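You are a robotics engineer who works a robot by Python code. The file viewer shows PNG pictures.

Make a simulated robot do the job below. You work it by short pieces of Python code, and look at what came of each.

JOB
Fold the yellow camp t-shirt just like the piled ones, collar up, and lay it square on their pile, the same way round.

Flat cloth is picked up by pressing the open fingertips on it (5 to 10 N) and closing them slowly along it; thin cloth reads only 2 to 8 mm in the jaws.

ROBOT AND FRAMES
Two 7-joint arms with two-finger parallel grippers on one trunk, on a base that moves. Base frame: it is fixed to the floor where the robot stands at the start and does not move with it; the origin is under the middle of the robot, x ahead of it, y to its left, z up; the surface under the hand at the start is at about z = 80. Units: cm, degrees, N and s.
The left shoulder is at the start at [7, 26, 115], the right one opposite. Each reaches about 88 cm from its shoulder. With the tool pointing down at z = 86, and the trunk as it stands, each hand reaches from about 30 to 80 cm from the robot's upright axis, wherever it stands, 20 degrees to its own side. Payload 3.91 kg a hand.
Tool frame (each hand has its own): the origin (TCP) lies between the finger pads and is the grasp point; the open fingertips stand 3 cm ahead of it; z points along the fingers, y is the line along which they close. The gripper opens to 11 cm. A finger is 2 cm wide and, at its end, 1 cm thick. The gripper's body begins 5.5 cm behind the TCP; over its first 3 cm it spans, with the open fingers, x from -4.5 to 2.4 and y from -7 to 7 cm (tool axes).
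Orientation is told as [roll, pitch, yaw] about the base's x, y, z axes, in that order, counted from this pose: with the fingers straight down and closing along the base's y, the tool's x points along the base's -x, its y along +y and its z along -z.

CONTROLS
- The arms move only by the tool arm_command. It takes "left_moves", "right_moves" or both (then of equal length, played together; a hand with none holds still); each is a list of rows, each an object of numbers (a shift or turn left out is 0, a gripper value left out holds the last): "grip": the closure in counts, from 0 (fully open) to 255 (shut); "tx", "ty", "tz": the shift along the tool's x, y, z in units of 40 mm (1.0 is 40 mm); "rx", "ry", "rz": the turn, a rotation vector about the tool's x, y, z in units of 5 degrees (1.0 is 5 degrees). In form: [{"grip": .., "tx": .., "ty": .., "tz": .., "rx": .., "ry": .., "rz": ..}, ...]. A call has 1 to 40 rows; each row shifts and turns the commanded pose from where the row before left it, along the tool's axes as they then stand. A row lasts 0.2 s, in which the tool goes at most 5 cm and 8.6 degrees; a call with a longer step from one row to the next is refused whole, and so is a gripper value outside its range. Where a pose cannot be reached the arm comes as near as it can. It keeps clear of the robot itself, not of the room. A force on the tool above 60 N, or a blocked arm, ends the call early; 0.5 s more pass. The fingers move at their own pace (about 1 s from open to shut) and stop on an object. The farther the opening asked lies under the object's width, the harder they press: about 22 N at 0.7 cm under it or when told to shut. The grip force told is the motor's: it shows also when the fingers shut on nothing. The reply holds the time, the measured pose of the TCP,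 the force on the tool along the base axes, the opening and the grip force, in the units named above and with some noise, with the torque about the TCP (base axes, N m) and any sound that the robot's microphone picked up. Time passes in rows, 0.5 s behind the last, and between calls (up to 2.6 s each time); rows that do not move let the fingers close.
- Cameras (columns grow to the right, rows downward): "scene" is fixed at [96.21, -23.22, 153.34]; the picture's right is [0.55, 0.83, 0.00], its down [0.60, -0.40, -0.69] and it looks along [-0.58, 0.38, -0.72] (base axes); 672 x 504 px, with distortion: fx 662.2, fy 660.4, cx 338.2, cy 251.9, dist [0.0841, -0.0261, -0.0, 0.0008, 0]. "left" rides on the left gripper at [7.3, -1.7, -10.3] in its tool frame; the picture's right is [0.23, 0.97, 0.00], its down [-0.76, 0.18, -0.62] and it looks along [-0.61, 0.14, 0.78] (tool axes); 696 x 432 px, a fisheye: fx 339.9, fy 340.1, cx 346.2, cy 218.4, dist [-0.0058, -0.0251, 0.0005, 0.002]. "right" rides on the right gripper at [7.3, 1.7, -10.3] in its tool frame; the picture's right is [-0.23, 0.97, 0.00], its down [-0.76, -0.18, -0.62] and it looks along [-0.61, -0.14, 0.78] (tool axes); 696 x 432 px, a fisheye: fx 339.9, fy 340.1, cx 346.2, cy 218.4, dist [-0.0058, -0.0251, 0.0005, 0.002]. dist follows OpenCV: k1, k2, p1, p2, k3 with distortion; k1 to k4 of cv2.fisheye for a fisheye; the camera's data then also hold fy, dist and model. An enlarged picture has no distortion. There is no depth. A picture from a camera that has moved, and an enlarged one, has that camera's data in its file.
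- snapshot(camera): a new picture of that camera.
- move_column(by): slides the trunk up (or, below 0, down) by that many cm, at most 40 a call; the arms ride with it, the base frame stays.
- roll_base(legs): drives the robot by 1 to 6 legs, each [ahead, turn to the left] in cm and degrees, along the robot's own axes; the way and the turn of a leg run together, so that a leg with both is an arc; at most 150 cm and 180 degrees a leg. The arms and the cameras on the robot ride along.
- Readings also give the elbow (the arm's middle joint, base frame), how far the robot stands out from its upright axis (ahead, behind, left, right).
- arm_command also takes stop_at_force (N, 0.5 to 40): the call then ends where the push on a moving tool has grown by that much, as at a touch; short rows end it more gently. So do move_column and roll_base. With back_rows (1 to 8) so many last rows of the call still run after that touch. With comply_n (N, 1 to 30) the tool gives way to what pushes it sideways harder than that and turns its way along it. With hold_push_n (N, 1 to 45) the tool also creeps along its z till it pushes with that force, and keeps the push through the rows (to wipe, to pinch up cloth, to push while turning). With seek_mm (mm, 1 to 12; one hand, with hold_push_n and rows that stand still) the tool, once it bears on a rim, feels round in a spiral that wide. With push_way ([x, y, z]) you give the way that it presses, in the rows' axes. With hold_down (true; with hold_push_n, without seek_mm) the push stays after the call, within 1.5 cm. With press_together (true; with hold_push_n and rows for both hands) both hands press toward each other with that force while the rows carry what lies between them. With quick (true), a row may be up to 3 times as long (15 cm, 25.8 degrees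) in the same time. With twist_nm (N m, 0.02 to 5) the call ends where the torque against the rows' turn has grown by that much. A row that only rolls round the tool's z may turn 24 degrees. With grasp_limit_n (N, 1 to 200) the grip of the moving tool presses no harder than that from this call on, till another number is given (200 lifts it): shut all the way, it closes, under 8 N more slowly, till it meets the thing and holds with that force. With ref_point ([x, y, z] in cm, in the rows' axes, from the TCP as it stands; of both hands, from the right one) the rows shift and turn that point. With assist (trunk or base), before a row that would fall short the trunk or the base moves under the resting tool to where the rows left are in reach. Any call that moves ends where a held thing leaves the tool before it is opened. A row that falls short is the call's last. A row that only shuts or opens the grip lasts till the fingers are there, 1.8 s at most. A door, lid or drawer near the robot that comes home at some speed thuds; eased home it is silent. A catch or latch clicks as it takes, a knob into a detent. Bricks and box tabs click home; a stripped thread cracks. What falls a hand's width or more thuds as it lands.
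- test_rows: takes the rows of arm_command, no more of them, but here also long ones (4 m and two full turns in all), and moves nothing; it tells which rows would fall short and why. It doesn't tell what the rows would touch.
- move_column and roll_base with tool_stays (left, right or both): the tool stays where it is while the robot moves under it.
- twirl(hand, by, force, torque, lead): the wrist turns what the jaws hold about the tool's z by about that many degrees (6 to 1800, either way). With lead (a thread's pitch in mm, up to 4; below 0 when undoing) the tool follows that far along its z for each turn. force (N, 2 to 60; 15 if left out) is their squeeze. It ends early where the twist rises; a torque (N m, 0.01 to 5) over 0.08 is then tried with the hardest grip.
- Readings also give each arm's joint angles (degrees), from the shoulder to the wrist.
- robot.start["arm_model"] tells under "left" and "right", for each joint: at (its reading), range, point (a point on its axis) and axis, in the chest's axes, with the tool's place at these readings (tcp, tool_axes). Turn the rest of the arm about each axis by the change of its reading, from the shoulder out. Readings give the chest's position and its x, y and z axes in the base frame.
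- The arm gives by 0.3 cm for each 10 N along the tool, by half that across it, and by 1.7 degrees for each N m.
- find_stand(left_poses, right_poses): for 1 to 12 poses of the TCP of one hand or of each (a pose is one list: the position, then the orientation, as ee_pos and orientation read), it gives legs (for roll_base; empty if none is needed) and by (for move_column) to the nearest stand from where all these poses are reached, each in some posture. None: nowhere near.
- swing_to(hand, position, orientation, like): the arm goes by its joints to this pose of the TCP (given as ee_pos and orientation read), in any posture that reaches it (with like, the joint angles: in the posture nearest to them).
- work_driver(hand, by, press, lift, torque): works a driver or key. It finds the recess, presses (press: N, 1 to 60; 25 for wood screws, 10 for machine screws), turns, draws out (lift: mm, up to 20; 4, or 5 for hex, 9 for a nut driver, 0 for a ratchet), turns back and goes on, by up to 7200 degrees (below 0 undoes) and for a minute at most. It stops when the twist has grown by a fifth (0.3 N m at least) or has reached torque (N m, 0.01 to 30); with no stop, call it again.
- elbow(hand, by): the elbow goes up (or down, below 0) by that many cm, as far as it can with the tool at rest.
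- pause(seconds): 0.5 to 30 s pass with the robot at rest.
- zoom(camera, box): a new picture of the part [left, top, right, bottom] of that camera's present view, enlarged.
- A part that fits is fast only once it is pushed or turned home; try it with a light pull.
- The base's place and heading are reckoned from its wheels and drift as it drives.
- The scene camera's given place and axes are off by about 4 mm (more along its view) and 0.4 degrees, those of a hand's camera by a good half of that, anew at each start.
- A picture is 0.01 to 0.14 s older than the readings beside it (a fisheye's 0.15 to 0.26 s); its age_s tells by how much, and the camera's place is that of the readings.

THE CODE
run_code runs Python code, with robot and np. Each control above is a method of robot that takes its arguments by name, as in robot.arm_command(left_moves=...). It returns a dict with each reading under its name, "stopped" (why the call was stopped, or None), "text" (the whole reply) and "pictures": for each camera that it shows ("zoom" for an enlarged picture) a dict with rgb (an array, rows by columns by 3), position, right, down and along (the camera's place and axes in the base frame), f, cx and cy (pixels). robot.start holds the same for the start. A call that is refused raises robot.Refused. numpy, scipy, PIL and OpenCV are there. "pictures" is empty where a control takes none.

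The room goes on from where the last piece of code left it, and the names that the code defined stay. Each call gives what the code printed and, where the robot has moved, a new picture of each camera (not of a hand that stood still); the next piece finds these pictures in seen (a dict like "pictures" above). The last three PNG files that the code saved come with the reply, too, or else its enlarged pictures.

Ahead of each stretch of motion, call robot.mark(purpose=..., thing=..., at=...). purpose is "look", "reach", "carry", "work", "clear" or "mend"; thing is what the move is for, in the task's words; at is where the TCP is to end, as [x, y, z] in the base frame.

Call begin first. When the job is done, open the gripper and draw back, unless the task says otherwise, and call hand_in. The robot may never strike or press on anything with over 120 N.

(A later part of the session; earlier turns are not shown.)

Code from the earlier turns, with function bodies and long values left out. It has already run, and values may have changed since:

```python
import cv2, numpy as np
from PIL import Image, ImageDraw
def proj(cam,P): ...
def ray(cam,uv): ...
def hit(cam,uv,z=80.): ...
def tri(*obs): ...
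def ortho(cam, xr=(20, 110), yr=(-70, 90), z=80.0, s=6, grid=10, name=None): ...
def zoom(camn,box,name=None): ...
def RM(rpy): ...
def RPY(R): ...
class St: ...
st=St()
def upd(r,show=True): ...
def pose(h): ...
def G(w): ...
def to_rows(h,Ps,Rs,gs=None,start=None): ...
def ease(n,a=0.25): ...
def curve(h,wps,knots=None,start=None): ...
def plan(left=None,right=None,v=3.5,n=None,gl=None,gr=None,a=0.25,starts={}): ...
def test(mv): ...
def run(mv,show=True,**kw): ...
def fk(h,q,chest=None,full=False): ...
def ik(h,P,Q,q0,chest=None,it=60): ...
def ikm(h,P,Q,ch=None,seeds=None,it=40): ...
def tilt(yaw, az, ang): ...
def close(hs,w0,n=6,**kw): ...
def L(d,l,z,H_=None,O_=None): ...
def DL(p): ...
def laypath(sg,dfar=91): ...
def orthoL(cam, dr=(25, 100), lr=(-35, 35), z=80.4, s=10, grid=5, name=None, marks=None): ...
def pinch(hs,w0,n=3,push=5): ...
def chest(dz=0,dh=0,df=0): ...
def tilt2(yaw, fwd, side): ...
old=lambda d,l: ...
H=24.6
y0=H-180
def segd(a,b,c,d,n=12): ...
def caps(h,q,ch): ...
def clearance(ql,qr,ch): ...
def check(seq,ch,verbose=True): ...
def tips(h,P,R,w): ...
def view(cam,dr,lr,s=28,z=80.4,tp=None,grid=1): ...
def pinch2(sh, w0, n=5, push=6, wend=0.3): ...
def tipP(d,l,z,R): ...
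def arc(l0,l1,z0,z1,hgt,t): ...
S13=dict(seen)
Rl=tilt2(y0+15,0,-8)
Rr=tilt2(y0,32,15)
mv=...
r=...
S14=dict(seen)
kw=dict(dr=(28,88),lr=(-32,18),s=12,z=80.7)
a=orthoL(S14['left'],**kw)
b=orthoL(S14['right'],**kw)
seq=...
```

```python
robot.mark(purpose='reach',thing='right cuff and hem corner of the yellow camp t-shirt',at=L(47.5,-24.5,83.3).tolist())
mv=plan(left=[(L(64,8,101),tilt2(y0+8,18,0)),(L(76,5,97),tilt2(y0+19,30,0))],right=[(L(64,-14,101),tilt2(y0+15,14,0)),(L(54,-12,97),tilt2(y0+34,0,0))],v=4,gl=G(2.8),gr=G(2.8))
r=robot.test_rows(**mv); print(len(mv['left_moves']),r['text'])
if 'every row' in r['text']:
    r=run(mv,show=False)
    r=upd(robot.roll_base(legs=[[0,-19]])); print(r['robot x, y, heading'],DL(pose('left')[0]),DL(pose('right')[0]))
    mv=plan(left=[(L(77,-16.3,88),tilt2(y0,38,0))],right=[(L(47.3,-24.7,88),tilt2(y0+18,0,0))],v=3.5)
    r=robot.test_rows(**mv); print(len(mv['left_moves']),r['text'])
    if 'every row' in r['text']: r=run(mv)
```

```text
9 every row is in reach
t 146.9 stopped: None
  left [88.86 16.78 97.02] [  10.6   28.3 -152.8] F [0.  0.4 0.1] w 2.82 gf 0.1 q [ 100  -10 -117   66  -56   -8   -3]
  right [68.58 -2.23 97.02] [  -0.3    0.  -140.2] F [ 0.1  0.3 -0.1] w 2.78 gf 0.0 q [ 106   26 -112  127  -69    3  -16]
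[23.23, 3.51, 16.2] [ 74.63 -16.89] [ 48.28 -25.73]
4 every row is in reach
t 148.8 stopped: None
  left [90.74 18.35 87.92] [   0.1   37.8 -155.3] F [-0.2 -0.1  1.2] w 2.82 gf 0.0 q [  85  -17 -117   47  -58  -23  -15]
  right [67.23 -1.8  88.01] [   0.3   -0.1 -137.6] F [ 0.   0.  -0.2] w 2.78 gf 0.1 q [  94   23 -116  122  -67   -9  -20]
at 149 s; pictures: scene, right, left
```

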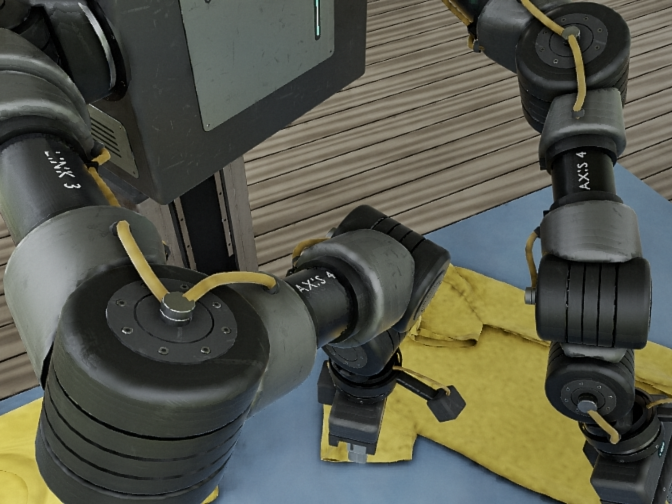

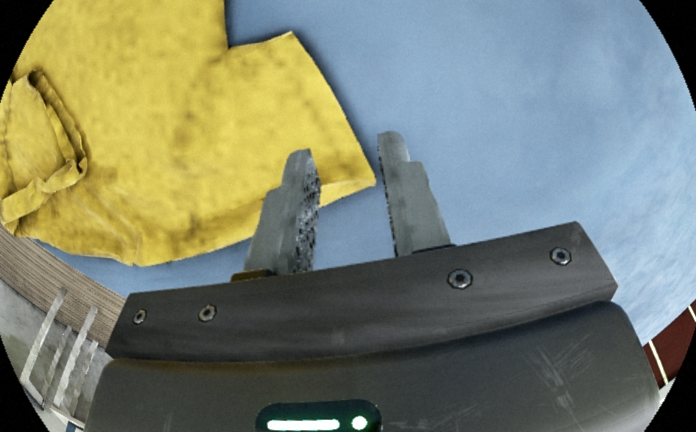

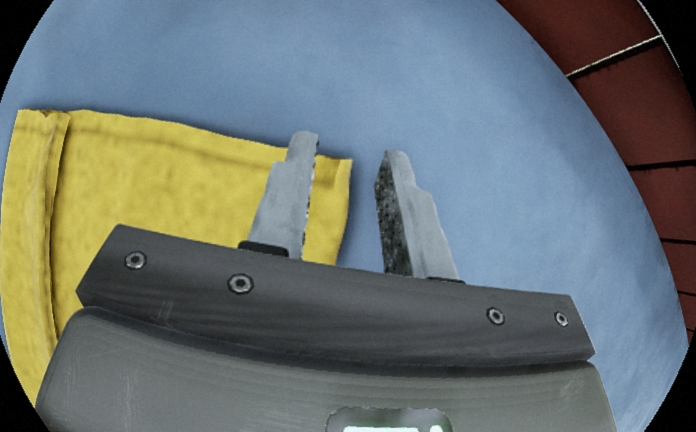

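```python
S15=dict(seen)
a=view(S15['right'],(32,56),(-31,12),s=24,z=80.5,tp=tips('right',L(47.3,-24.7,83.3),tilt2(y0+18,0,0),2.8))
b=view(S15['left'],(68,86),(-31,12),s=24,z=80.5,tp=tips('left',L(77,-16.3,83.3),tilt2(y0,38,0),2.8))
Image.fromarray(np.vstack([b,a])).save('a.png')
zr=zoom('right',[0,50,150,270],'b.png')
zs=zoom('scene',[400,255,520,360],'c.png')
```

```text
at 149 s; pictures: a.png, b.png, c.png
```

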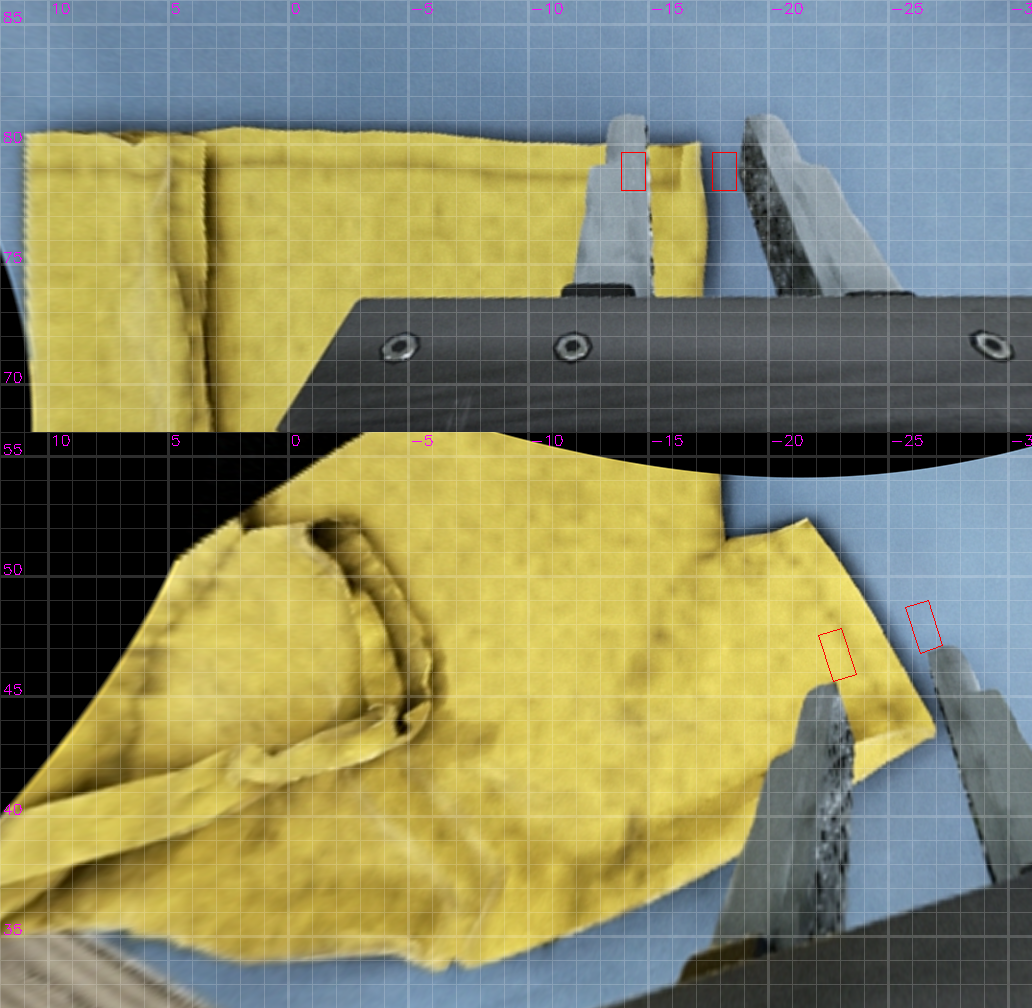

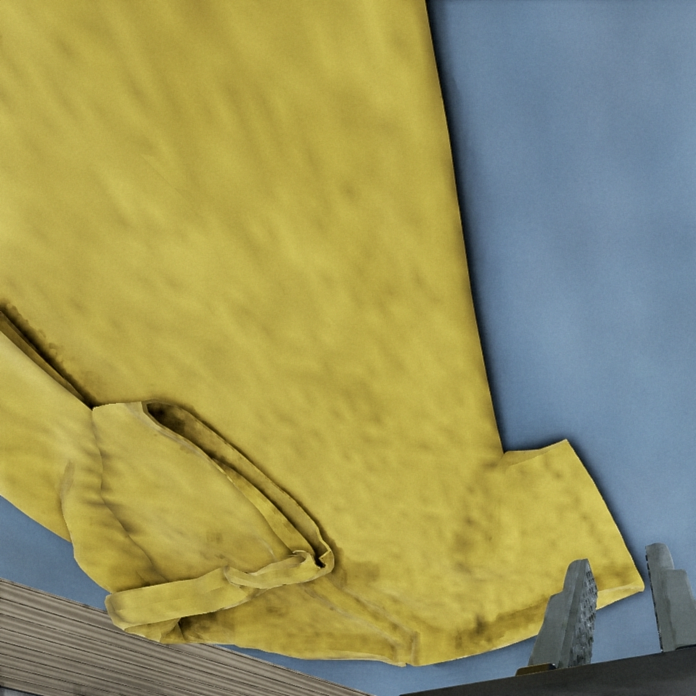

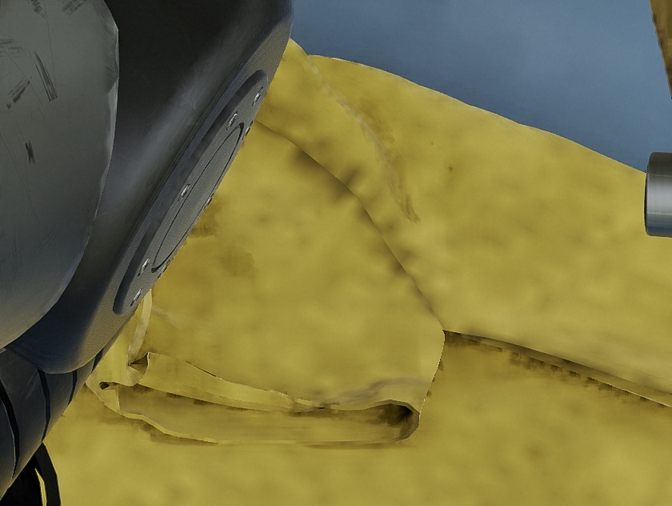

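```python
Rl=tilt2(y0,38,0); Rr=tilt2(y0+18,0,0)
mv=plan(left=[(L(76.7,-16.3,83.2),Rl)],right=[(L(47.1,-24.25,83.25),Rr)],n=7,a=0.45)
r=robot.test_rows(**mv); print(len(mv['left_moves']),r['text'])
if 'every row' in r['text']:
    r=run(mv,stop_at_force=8)
    if max(pose('left')[0][2],pose('right')[0][2])<83.6:
        r=pinch2({'left':-1.1,'right':-1.1},2.75)
for h in ('left','right'):
    p,R=pose(h); print(h,DL(p+3*R[:,2]),(p+3*R[:,2])[2])
zl=zoom('left',[260,60,440,220],'a.png'); zr=zoom('right',[260,60,440,220],'b.png')
```

```text
7 every row is in reach
t 151.9 stopped: None
  left [90.57 18.17 83.26] [  -0.2   38.2 -155.5] F [-0.3 -0.4  1.6] w 2.82 gf 0.0 q [  78  -18 -117   39  -54  -26  -20]
  right [66.9  -1.3  83.24] [  -0.3    0.2 -137.1] F [0.3 0.  3.4] w 2.78 gf 0.1 q [  88   22 -119  118  -64  -14  -24]
t 158.1 stopped: None
  left [90.31 19.26 83.18] [  -0.2   38.7 -155.4] F [ 0.1 -0.6  7.1] w 0.29 gf 9.3 q [  79  -16 -117   43  -53  -27  -20]
  right [66.12 -0.57 83.24] [  -0.4    0.3 -137.2] F [ 1.6 -0.2  5.7] w 0.27 gf 9.8 q [  88   20 -119  118  -64  -15  -22]
left [ 78.86 -15.23] 80.83872304193235
right [ 46.74 -23.18] 80.24011423013938
at 158 s; pictures: scene, right, left, a.png, b.png
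```

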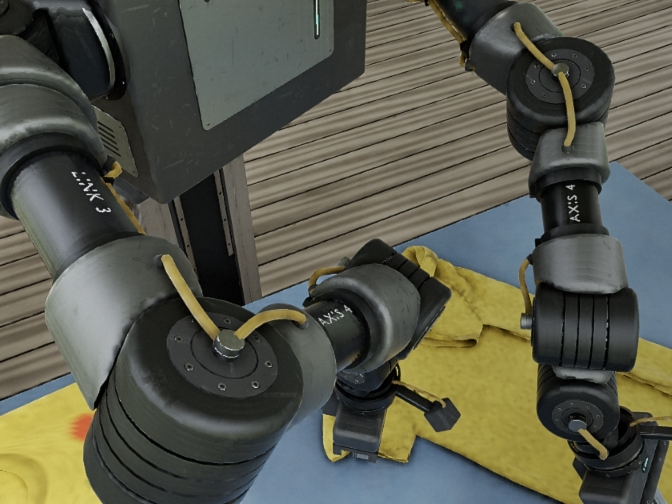

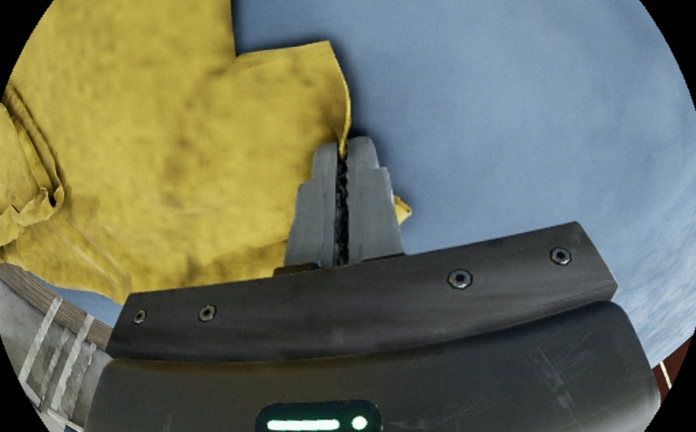

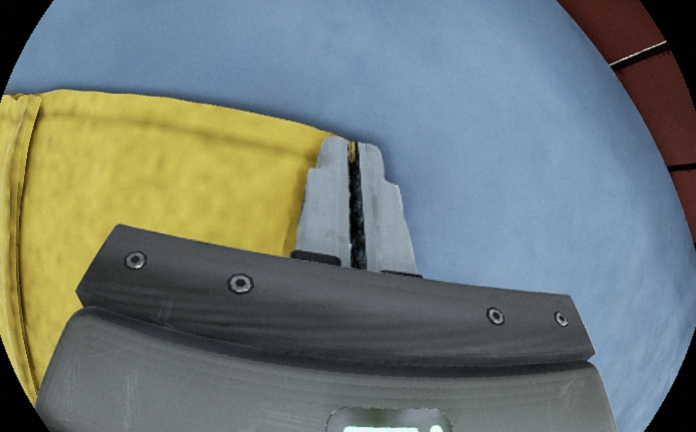

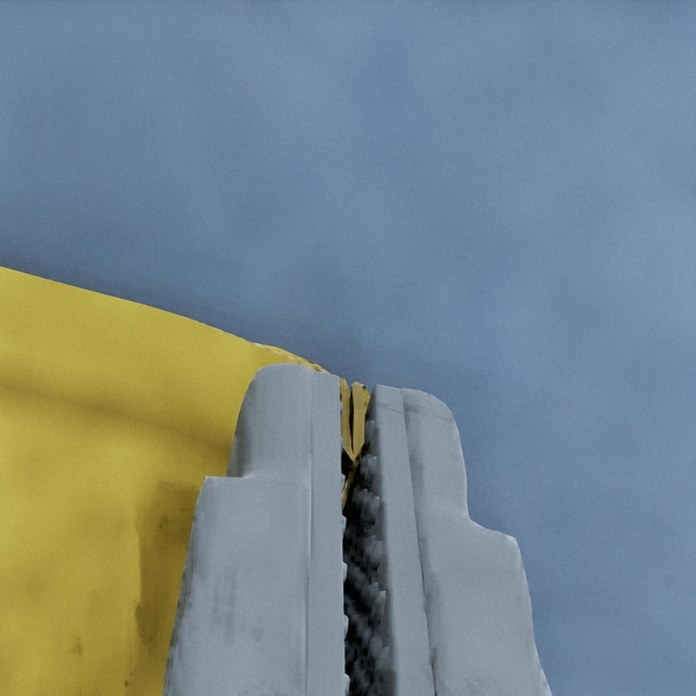

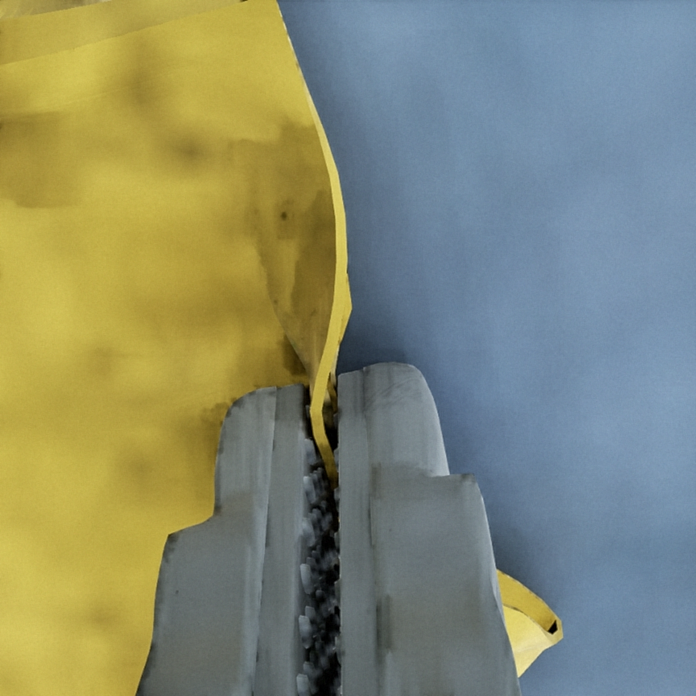

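```python
WL=[];WR=[]
for t in (0.12,0.25,0.38,0.5,0.63,0.76,0.88,0.96):
    l,z=arc(-23.2,1.2,80.3,82.3,10.0,t); WR.append(tipP(46.7,l,z,tilt2(y0+18-36*t,0,5*t)))
    l,z=arc(-15.2,-3.6,80.9,82.0,4.7,t); WL.append(tipP(78.9,l,z,tilt2(y0,38-6*t,-15*t)))
robot.mark(purpose='work',thing='yellow camp t-shirt: fold the right side in',at=WR[-1][0].tolist())
mv=plan(left=WL,right=WR,v=2.4,gl=255,gr=255)
r=robot.test_rows(**mv); print(len(mv['left_moves']),r['text'])
if 'every row' in r['text']: r=run(mv)
```

```text
18 every row is in reach
t 162.2 stopped: None
  left [85.61 30.55 84.72] [  16.8   30.6 -146.4] F [ 0.1 -0.4  0.8] w 0.29 gf 10.0 q [  83   14 -112   78  -42  -28  -18]
  right [56.11 21.41 86.14] [  -4.3   -1.4 -171.7] F [ 0.2 -0.1 -0.2] w 0.26 gf 8.9 q [  87  -13 -109   99  -67   -6   28]
at 162 s; pictures: scene, right, left
```

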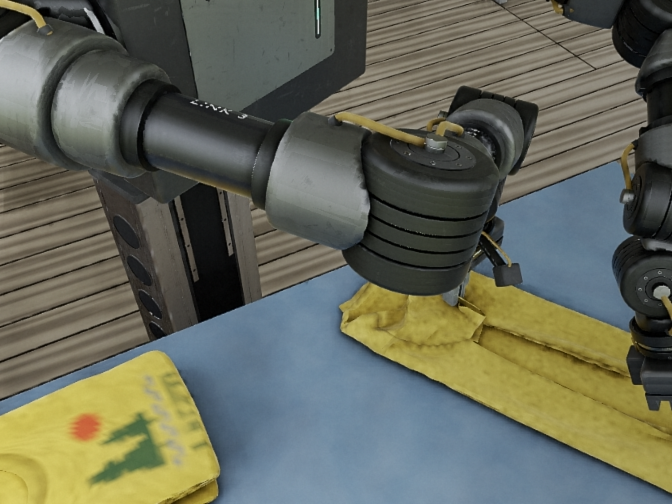

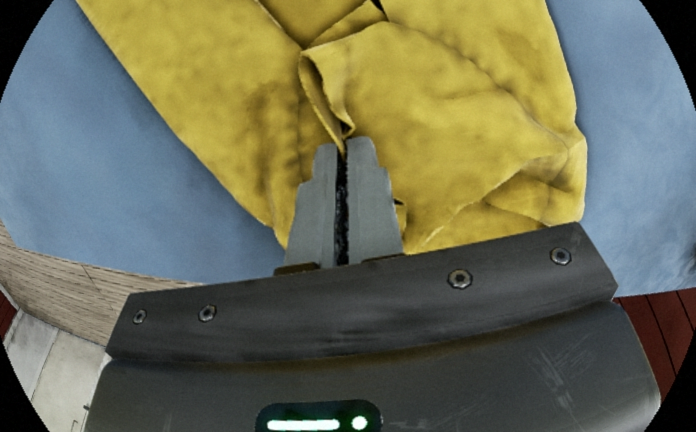

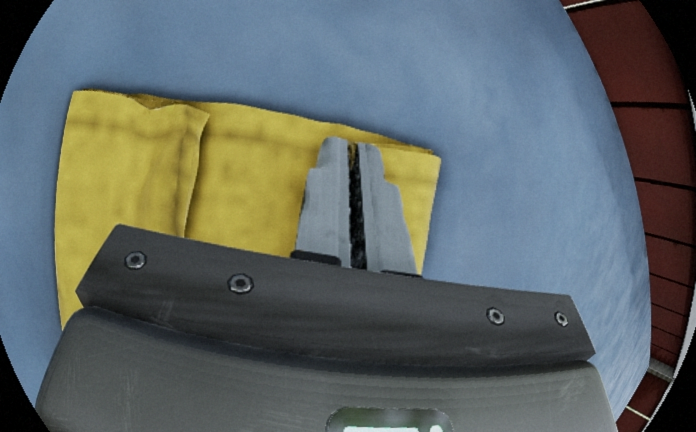

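```python
S16=dict(seen)
a=view(S16['right'],(32,56),(-15,15),s=24,z=81)
b=view(S16['left'],(70,84),(-15,15),s=24,z=81)
Image.fromarray(np.vstack([b,a])).save('a.png')
```

```text
at 162 s; pictures: a.png
```

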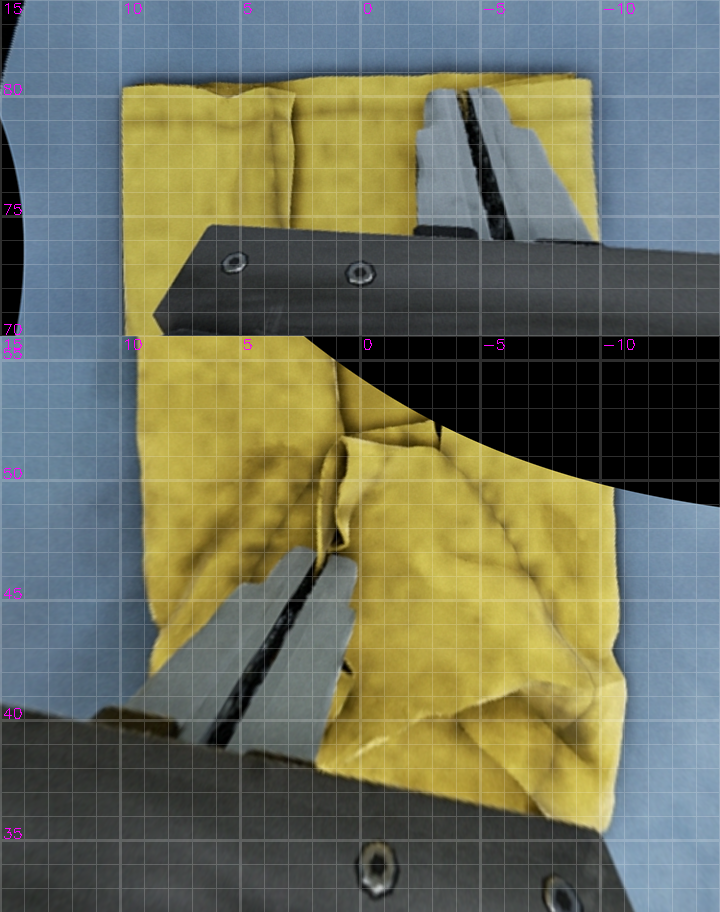

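```python
Rl=tilt2(y0,32,-15); Rr=tilt2(y0-18,0,5)
r=run(plan(left=[tipP(78.9,-3.4,81.8,Rl)],right=[tipP(46.7,1.6,82.4,Rr)],n=3),show=False)
robot.mark(purpose='clear',thing='right side of the yellow camp t-shirt',at=L(47,4,92).tolist())
r=run(plan(left=[tipP(78.9,-2.7,81.8,Rl)],right=[tipP(46.7,2.3,82.4,Rr)],n=3,gl=G(2.2),gr=G(2.2)),show=False)
mv=plan(left=[tipP(78.9,-0.6,82.5,Rl),tipP(78,2,89,Rl),(L(72,10,102),tilt2(y0+10,22,-5))],right=[tipP(46.3,4.4,83.0,Rr),tipP(46,4,89,Rr),(L(46,-10,102),tilt2(y0-30,0,0))],v=3.5)
r=robot.test_rows(**mv); print(len(mv['left_moves']),r['text'])
if 'every row' in r['text']: r=run(mv)
```

```text
10 every row is in reach
t 167.0 stopped: None
  left [ 75.37  40.03 102.06] [   9.1   20.8 -143. ] F [ 0.2 -0.1  0.3] w 2.18 gf 0.0 q [ 105   30 -107  103  -70  -10    2]
  right [ 59.91  11.08 102.02] [  0.    0.  174.8] F [-0.1  0.3 -0.3] w 2.18 gf 0.0 q [ 110    3 -101  123  -71   12   51]
at 167 s; pictures: scene, right, left
```

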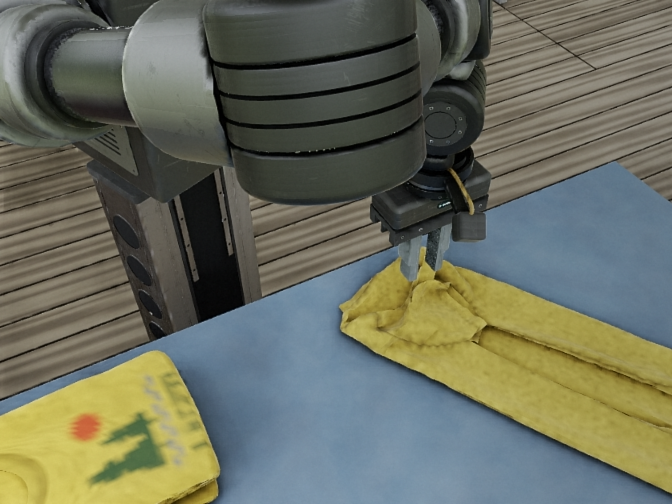

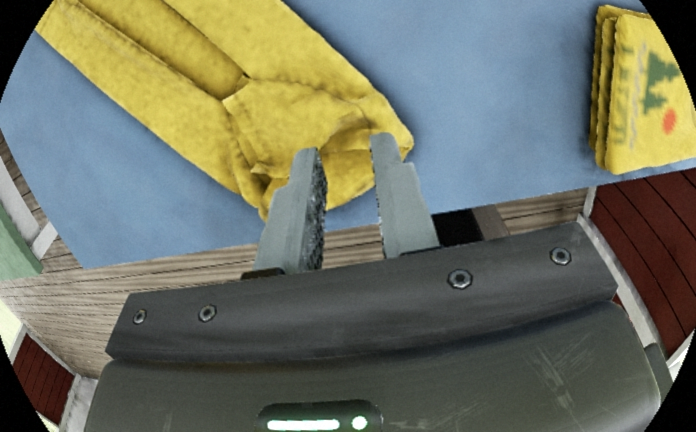

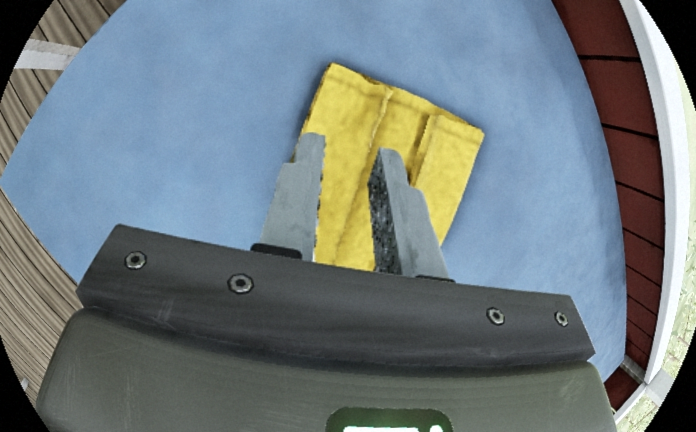

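```python
S17=dict(seen)
kw=dict(dr=(28,86),lr=(-16,16),s=13,z=81)
Image.fromarray(np.hstack([orthoL(S17[k],**kw) for k in ('left','right','scene')])).save('a.png')
zr=zoom('right',[215,60,430,235],'b.png')
zp2=zoom('right',[570,0,696,185],'c.png')
zs=zoom('scene',[330,240,500,370])
```

```text
at 167 s; pictures: a.png, b.png, c.png
```

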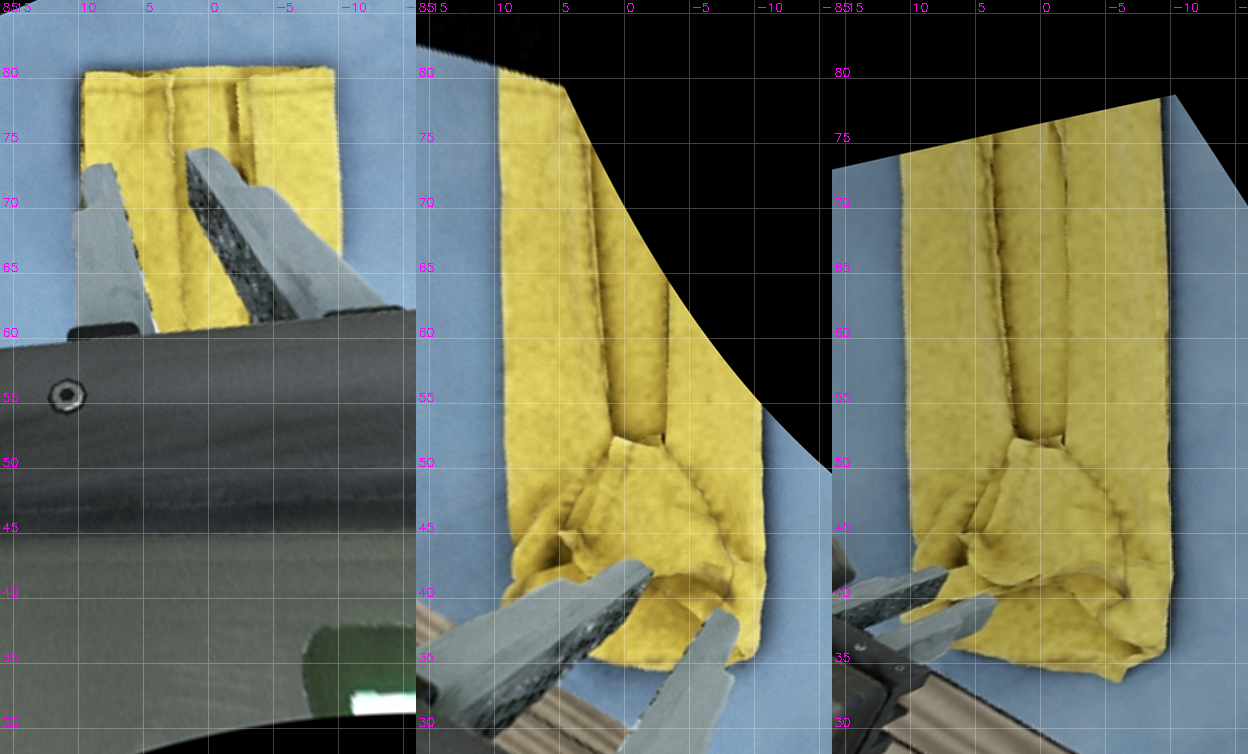

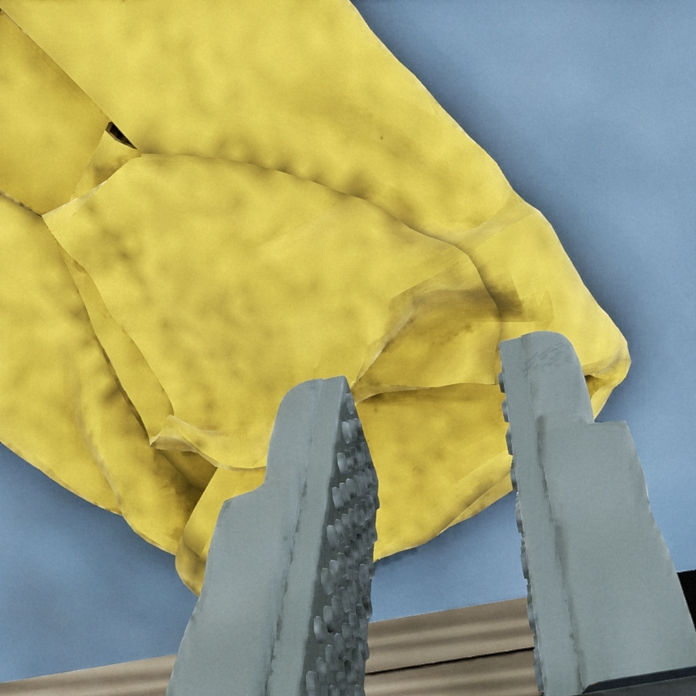

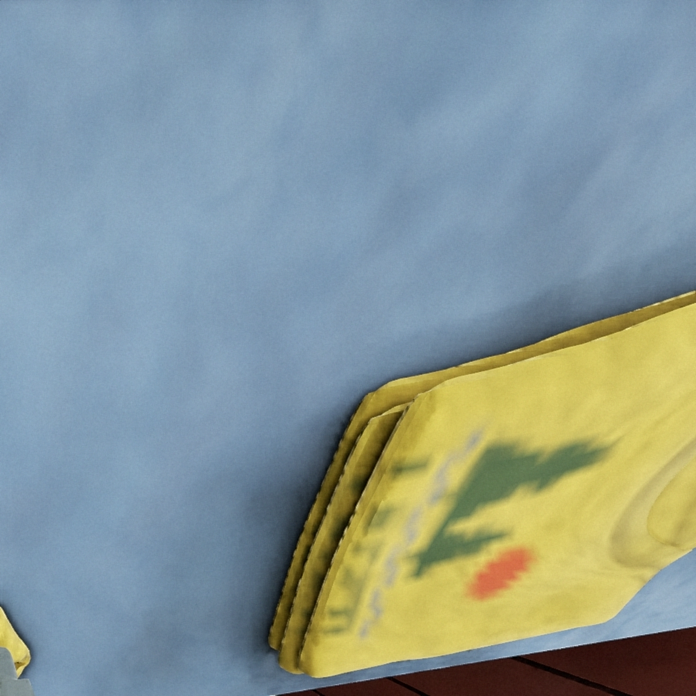

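```python
yl=H-90; yr=H-270
def pair(d,z,f,ll=7.6,lr=-9.2): return (tipP(d,ll,z,tilt2(yl,f,0)),tipP(d,lr,z,tilt2(yr,f,0)))
seq=[pair(36.5,80.5,5),pair(40,88,0),pair(50,92,-10),pair(66,90,-10,8.2,-8.6),pair(78,83,-5,8.5,-8.3)]
for dz,dh,df in ((0,0,0),(0,8,0),(-5,8,0),(-5,8,2),(-8,8,0)):
    print(dz,dh,df); check(seq,chest(dz,dh,df))
```

```text
0 0 0
   [  87.   -7. -133.  143.  -70.  -37.  156.] [  86.  -12. -121.  128.  -71.  -25.  129.] (np.float64(0.0), np.float64(0.0), np.float64(0.1))
   [ 101.    6. -122.  144.  -63.  -18.  141.] [  99.   -6. -113.  128.  -65.   -7.  121.] (np.float64(2.7), np.float64(0.0), np.float64(3.6))
   [ 103.   23. -114.  124.  -65.   10.  107.] [ 103.   -1. -113.  102.  -64.   18.   94.] (np.float64(0.0), np.float64(0.0), np.float64(6.4))
   [ 100.   18. -119.   84.  -68.   22.   74.] [  97.  -18. -129.   46.  -69.   41.   58.] (np.float64(0.0), np.float64(0.0), np.float64(3.1))
   [  86.    1. -129.   30.  -69.   34.   44.] [  85.  -20. -147.   17.   -2.   71.  103.] (np.float64(0.0), np.float64(45.0), np.float64(2.3))
0 8 0
   [  87.   -7. -127.  138.  -70.  -32.  143.] [  87.  -10. -124.  134.  -71.  -29.  140.] (np.float64(0.0), np.float64(0.0), np.float64(0.3))
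   [ 100.    3. -117.  139.  -64.  -13.  131.] [  99.   -1. -116.  135.  -65.  -11.  130.] (np.float64(0.0), np.float64(0.0), np.float64(4.3))
   [ 103.   13. -113.  115.  -64.   13.  101.] [ 103.    9. -113.  112.  -64.   15.  101.] (np.float64(0.0), np.float64(0.0), np.float64(6.4))
   [  99.    5. -120.   71.  -69.   27.   67.] [  99.   -2. -121.   65.  -69.   30.   67.] (np.float64(0.0), np.float64(0.0), np.float64(3.5))
   [  87.  -14. -147.   24.  -39.   62.   70.] [  86.  -18. -147.   19.  -21.   70.   88.] (np.float64(23.7), np.float64(39.0), np.float64(-6.0))
-5 8 0
   [  97.  -10. -124.  144.  -66.  -26.  148.] [  96.  -12. -121.  140.  -68.  -23.  146.] (np.float64(0.1), np.float64(0.0), np.float64(1.0))
   [ 109.    3. -114.  142.  -61.   -5.  134.] [ 108.    0. -112.  139.  -62.   -3.  133.] (np.float64(0.0), np.float64(0.0), np.float64(5.6))
   [ 110.   14. -112.  117.  -64.   20.  103.] [ 110.    9. -111.  114.  -63.   21.  103.] (np.float64(0.0), np.float64(0.0), np.float64(6.4))
   [ 106.    5. -121.   74.  -69.   32.   69.] [ 105.   -2. -122.   68.  -69.   35.   68.] (np.float64(0.0), np.float64(0.0), np.float64(3.3))
   [  92.  -13. -147.   28.  -48.   60.   63.] [  92.  -18. -147.   26.  -33.   68.   79.] (np.float64(15.4), np.float64(30.0), np.float64(-3.4))
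-5 8 2
   [  97.  -15. -125.  144.  -67.  -28.  156.] [  96.  -16. -122.  143.  -68.  -24.  153.] (np.float64(4.6), np.float64(0.0), np.float64(-0.6))
   [ 110.   -0. -115.  144.  -59.   -8.  140.] [ 109.   -3. -112.  142.  -60.   -5.  139.] (np.float64(2.5), np.float64(0.0), np.float64(4.7))
   [ 110.   14. -111.  121.  -63.   18.  107.] [ 110.    9. -110.  118.  -63.   20.  107.] (np.float64(0.0), np.float64(0.0), np.float64(6.4))
   [ 106.    7. -120.   81.  -68.   30.   73.] [ 106.    0. -120.   75.  -68.   32.   73.] (np.float64(0.0), np.float64(0.0), np.float64(4.1))
   [  92.  -10. -142.   31.  -63.   48.   51.] [  93.  -18. -147.   30.  -48.   59.   66.] (np.float64(0.0), np.float64(12.8), np.float64(-0.9))
-8 8 0
   [ 104.  -10. -121.  144.  -64.  -22.  151.] [ 103.  -12. -119.  143.  -64.  -19.  148.] (np.float64(5.4), np.float64(0.0), np.float64(0.8))
   [ 115.    4. -112.  144.  -58.   -0.  135.] [ 114.    1. -110.  140.  -60.    2.  134.] (np.float64(0.0), np.float64(0.0), np.float64(6.4))
   [ 115.   14. -111.  118.  -63.   24.  104.] [ 114.   10. -111.  114.  -63.   25.  103.] (np.float64(0.0), np.float64(0.0), np.float64(6.4))
   [ 109.    5. -122.   75.  -69.   36.   69.] [ 109.   -2. -123.   69.  -69.   39.   69.] (np.float64(0.0), np.float64(0.0), np.float64(3.1))
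   [  96.  -13. -147.   30.  -51.   61.   61.] [  96.  -18. -147.   28.  -36.   68.   76.] (np.float64(12.6), np.float64(26.7), np.float64(-2.5))
at 167 s; pictures: none, as the robot has not moved
```

```python
def pair(d,z,f,ll=7.6,lr=-9.2,s=10): return (tipP(d,ll,z,tilt2(yl,f,-s)),tipP(d,lr,z,tilt2(yr,f,s)))
for dz,dh,df in ((0,7,0),(-5,7,0),(0,7,4),(-5,7,4)):
    for f in (0,5,10,15):
        seq=[pair(60,91,0,8.2,-8.6),pair(70,88,f,8.2,-8.6),pair(78,82.5,f,8.5,-8.3)]
        print(dz,dh,df,f,check(seq,chest(dz,dh,df),False))
for dz in (0,-5):
    check([pair(36.5,80.5,0),pair(36.5,80.5,6),pair(39,87,0),pair(48,92,-5)],chest(dz,7,0))
print(st.r['stands out'])
```

```text
0 7 0 0 [(0.0, 0.0, 11.7), (0.0, 0.0, 11.7), (0.0, 0.0, 10.8)]
0 7 0 5 [(0.0, 0.0, 11.7), (0.0, 0.0, 11.5), (0.0, 0.0, 11.5)]
0 7 0 10 [(0.0, 0.0, 11.7), (0.0, 0.0, 11.4), (0.0, 0.0, 11.4)]
0 7 0 15 [(0.0, 0.0, 11.7), (0.0, 0.0, 11.2), (0.0, 0.0, 11.2)]
-5 7 0 0 [(0.0, 0.0, 11.7), (0.0, 0.0, 11.7), (0.0, 0.0, 10.6)]
-5 7 0 5 [(0.0, 0.0, 11.7), (0.0, 0.0, 11.5), (0.0, 0.0, 11.5)]
-5 7 0 10 [(0.0, 0.0, 11.7), (0.0, 0.0, 11.4), (0.0, 0.0, 11.4)]
-5 7 0 15 [(0.0, 0.0, 11.7), (0.0, 0.0, 11.2), (0.0, 0.0, 11.2)]
0 7 4 0 [(0.0, 0.0, 11.7), (0.0, 0.0, 11.7), (0.0, 0.0, 11.7)]
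0 7 4 5 [(0.0, 0.0, 11.7), (0.0, 0.0, 11.5), (0.0, 0.0, 11.5)]
0 7 4 10 [(0.0, 0.0, 11.7), (0.0, 0.0, 11.4), (0.0, 0.0, 11.4)]
0 7 4 15 [(0.0, 0.0, 11.7), (0.0, 0.0, 11.2), (0.0, 0.0, 11.2)]
-5 7 4 0 [(0.0, 0.0, 11.7), (0.0, 0.0, 11.7), (0.0, 0.0, 11.7)]
-5 7 4 5 [(0.0, 0.0, 11.7), (0.0, 0.0, 11.5), (0.0, 0.0, 11.5)]
-5 7 4 10 [(0.0, 0.0, 11.7), (0.0, 0.0, 11.4), (0.0, 0.0, 11.4)]
-5 7 4 15 [(0.0, 0.0, 11.7), (0.0, 0.0, 11.2), (0.0, 0.0, 11.2)]
   [  81.   11. -120.  139.  -66.  -36.  123.] [  81.    6. -118.  135.  -66.  -32.  121.] (np.float64(0.0), np.float64(0.0), np.float64(11.7))
   [  83.    2. -128.  142.  -67.  -45.  137.] [  83.   -1. -123.  138.  -68.  -40.  132.] (np.float64(0.0), np.float64(0.0), np.float64(8.9))
   [  94.   12. -118.  144.  -62.  -25.  126.] [  94.    7. -114.  139.  -62.  -21.  124.] (np.float64(0.0), np.float64(0.0), np.float64(11.7))
   [ 100.   23. -108.  128.  -62.    1.  104.] [  99.   16. -108.  122.  -62.    2.  103.] (np.float64(0.0), np.float64(0.0), np.float64(11.5))
   [  92.    7. -121.  144.  -62.  -31.  132.] [  91.    3. -117.  141.  -63.  -26.  129.] (np.float64(3.2), np.float64(0.0), np.float64(11.0))
   [  95.   -3. -127.  144.  -63.  -40.  146.] [  94.   -5. -123.  144.  -64.  -35.  141.] (np.float64(8.7), np.float64(0.6), np.float64(7.4))
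   [ 105.   11. -116.  144.  -58.  -17.  131.] [ 104.    6. -112.  143.  -58.  -14.  129.] (np.float64(6.9), np.float64(0.0), np.float64(10.2))
   [ 107.   24. -107.  130.  -61.    8.  108.] [ 107.   17. -106.  125.  -61.    9.  106.] (np.float64(0.0), np.float64(0.0), np.float64(11.5))
[64.0, 28.0, 50.0, 32.0]
at 167 s; pictures: none, as the robot has not moved
```

```python
robot.mark(purpose='reach',thing='shoulders of the yellow camp t-shirt',at=L(36.6,8,83.5).tolist())
r=upd(robot.roll_base(legs=[[0,7]]),show=False); print(r['robot x, y, heading'],DL(pose('left')[0]),DL(pose('right')[0]))
pl,pr=pair(37,85,2)
mv=plan(left=[(L(52,14,98),tilt2(yl-30,8,-8)),pl],right=[(L(41,-10,96),tilt2(yr+20,0,6)),pr],gl=G(3.6),gr=G(3.6),v=3.8)
r=robot.test_rows(**mv); print(len(mv['left_moves']),r['text'])
if 'every row' in r['text']: r=run(mv)
```

```text
[23.24, 3.77, 22.7] [70.14 17.57] [46.68 -5.44]
15 every row is in reach
t 172.7 stopped: None
  left [44.29 23.71 87.89] [  2.   -9.9 -65.3] F [ 0.3  0.  -0.5] w 3.58 gf 0.1 q [ 107   -9 -147  144  -26  -37  125]
  right [51.65  7.41 87.99] [ -1.9  -9.9 114.5] F [-0.1  0.3 -0.2] w 3.57 gf 0.0 q [  90    3 -117  141  -65  -29  130]
at 173 s; pictures: scene, right, left
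```

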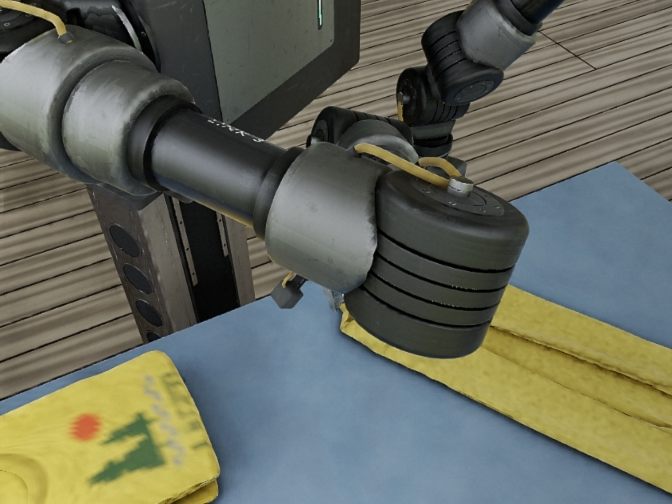

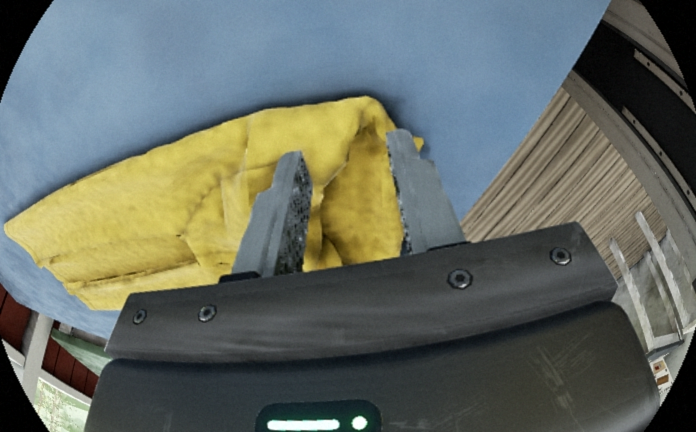

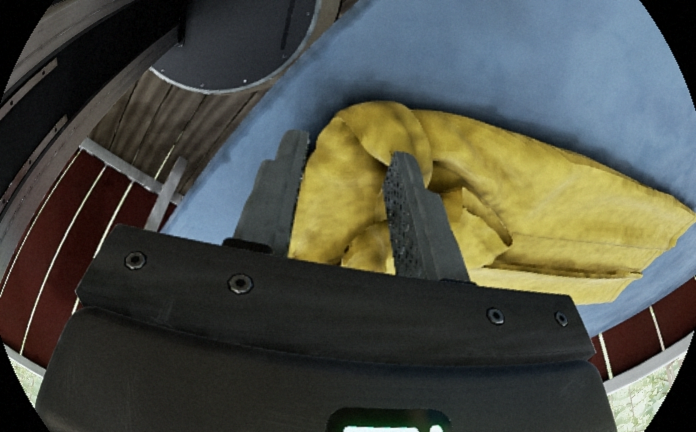

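```python
S18=dict(seen)
pl,pr=pair(37,80.8,2)
a=view(S18['left'],(31,48),(0,13),s=40,z=81.2,tp=tips('left',*pl,3.6))
b=view(S18['right'],(31,48),(-14,-1),s=40,z=81.2,tp=tips('right',*pr,3.6))
Image.fromarray(np.hstack([a,b])).save('a.png')
zl=zoom('left',[270,70,500,280],'b.png'); zr=zoom('right',[220,70,450,280],'c.png')
```

```text
at 173 s; pictures: a.png, b.png, c.png
```

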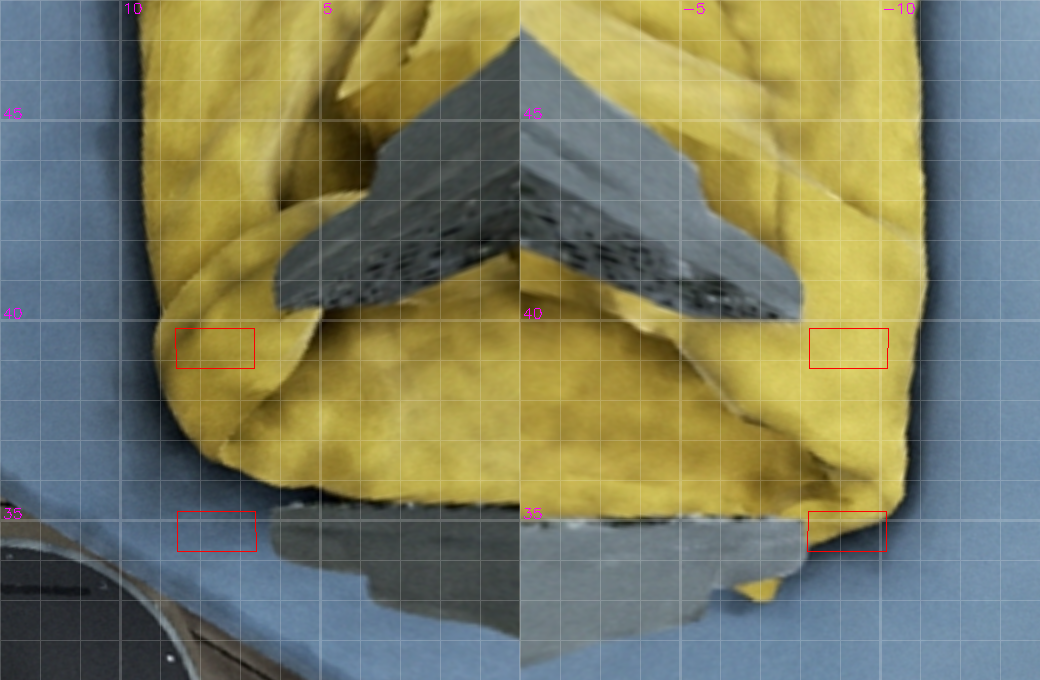

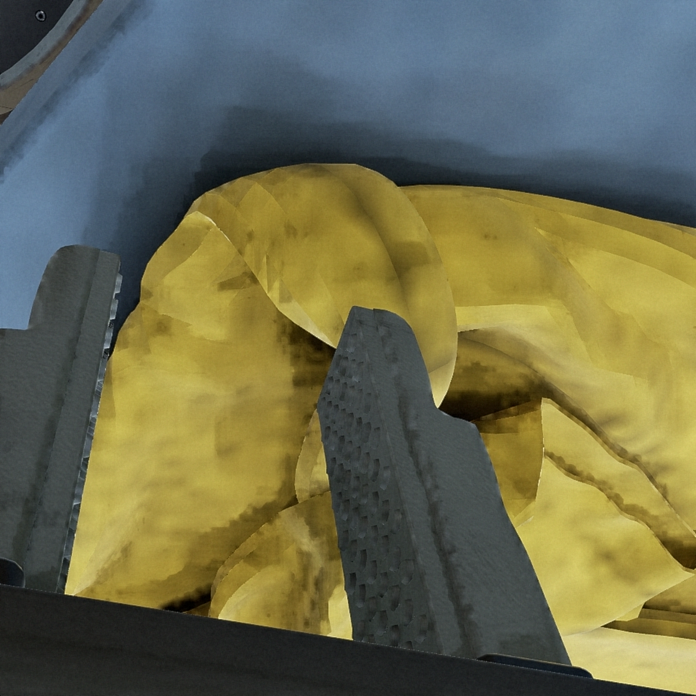

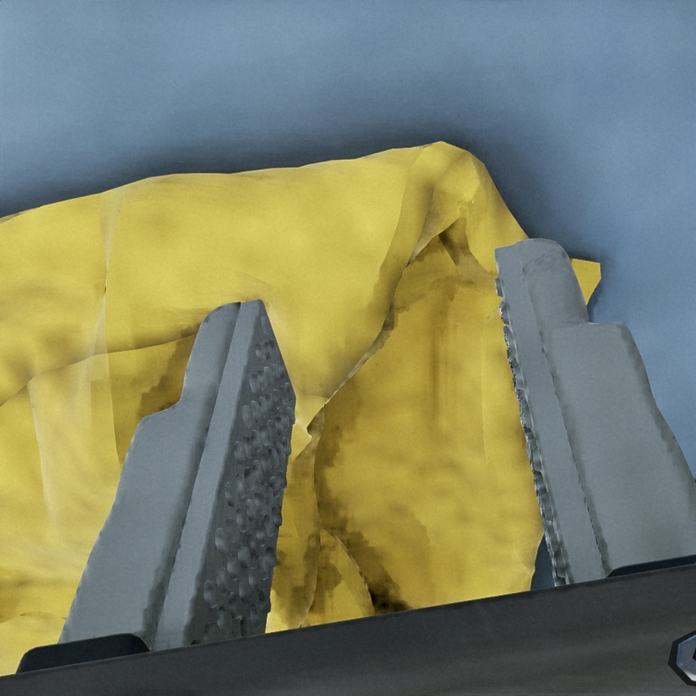

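```python
pl=tipP(37.6,7.4,81.3,tilt2(yl,4,-10)); pr=tipP(36.4,-9.45,81.0,tilt2(yr,5,10))
mv=plan(left=[pl],right=[pr],n=6,a=0.45,gr=G(3.9))
r=robot.test_rows(**mv); print(len(mv['left_moves']),r['text'])
if 'every row' in r['text']: r=run(mv,stop_at_force=5)
for h in ('left','right'):
    p,R=pose(h); print(h,DL(p+3*R[:,2]),(p+3*R[:,2])[2])
```

```text
6 every row is in reach
t 175.0 stopped: None
  left [44.58 23.84 84.37] [  3.9 -10.  -65.7] F [0.3 0.6 0.2] w 3.58 gf 0.1 q [  97   -4 -142  140  -38  -41  125]
  right [50.99  7.1  83.96] [ -5.1 -10.3 114.9] F [0.2 0.2 0.3] w 3.87 gf 0.1 q [  84    0 -122  139  -67  -39  131]
left [37.51  7.44] 81.42241836143292
right [36.43 -9.39] 81.02003029572488
at 175 s; pictures: scene, right, left
```

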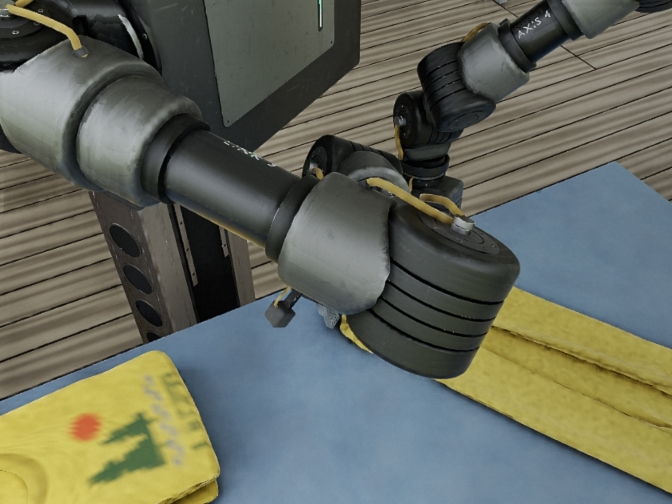

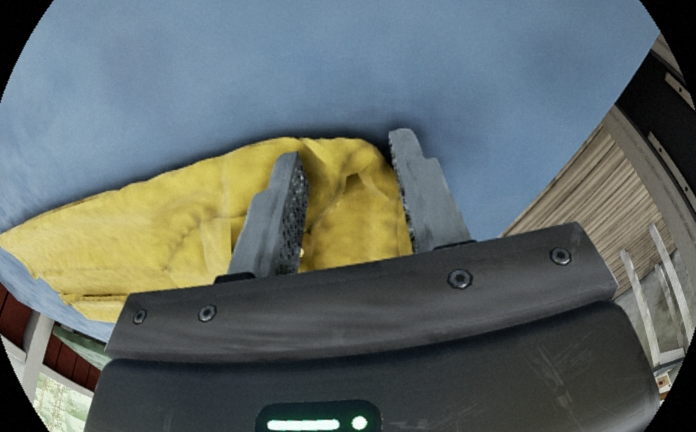

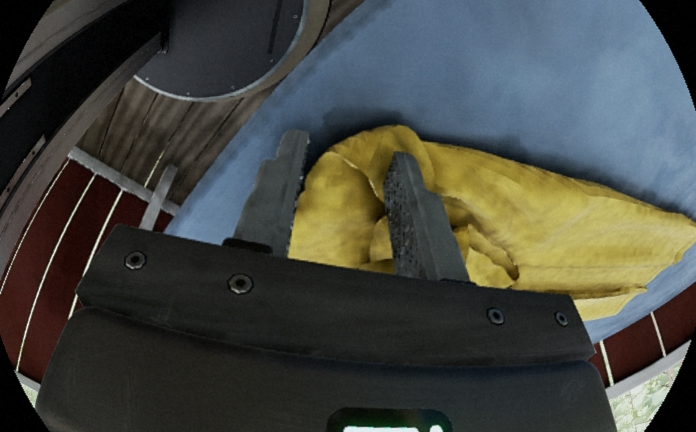

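```python
def pinch3(spec,n=5,push=5):
    mv={}
    for h,(w0,w1,s_) in spec.items():
        ws=np.linspace(w0,w1,n+1)[1:]
        mv[h+'_moves']=[{},{}]+[{'grip':G(w),'ty':s_/n/4} for w in ws]+[{'grip':255}]
    for k in mv: mv[k]=[(x if x else {'tz':0.0}) for x in mv[k]]
    return run(mv,hold_push_n=push)
r=pinch3({'left':(3.6,0.7,1.3),'right':(3.9,0.5,-1.55)})
def tipinfo():
    for h in ('left','right'):
        p,R=pose(h); t=p+3*R[:,2]; print(h,'tip',DL(t),t)
tipinfo()
zl=zoom('left',[260,60,460,240],'a.png'); zr=zoom('right',[240,60,440,240],'b.png')
```

```text
t 181.6 stopped: None
  left [45.78 24.26 83.73] [  4.  -10.  -65.7] F [-0.7  0.5  5. ] w 0.62 gf 3.6 q [  97   -2 -142  138  -37  -39  121]
  right [52.34  7.81 83.49] [ -5.1 -10.3 114.9] F [-1.1 -0.6  5.1] w 0.62 gf 4.0 q [  83    4 -121  136  -66  -37  124]
left tip [38.78  7.32] [46.18 23.87 80.78]
right tip [37.96 -9.31] [52.36  8.41 80.55]
at 182 s; pictures: scene, right, left, a.png, b.png
```

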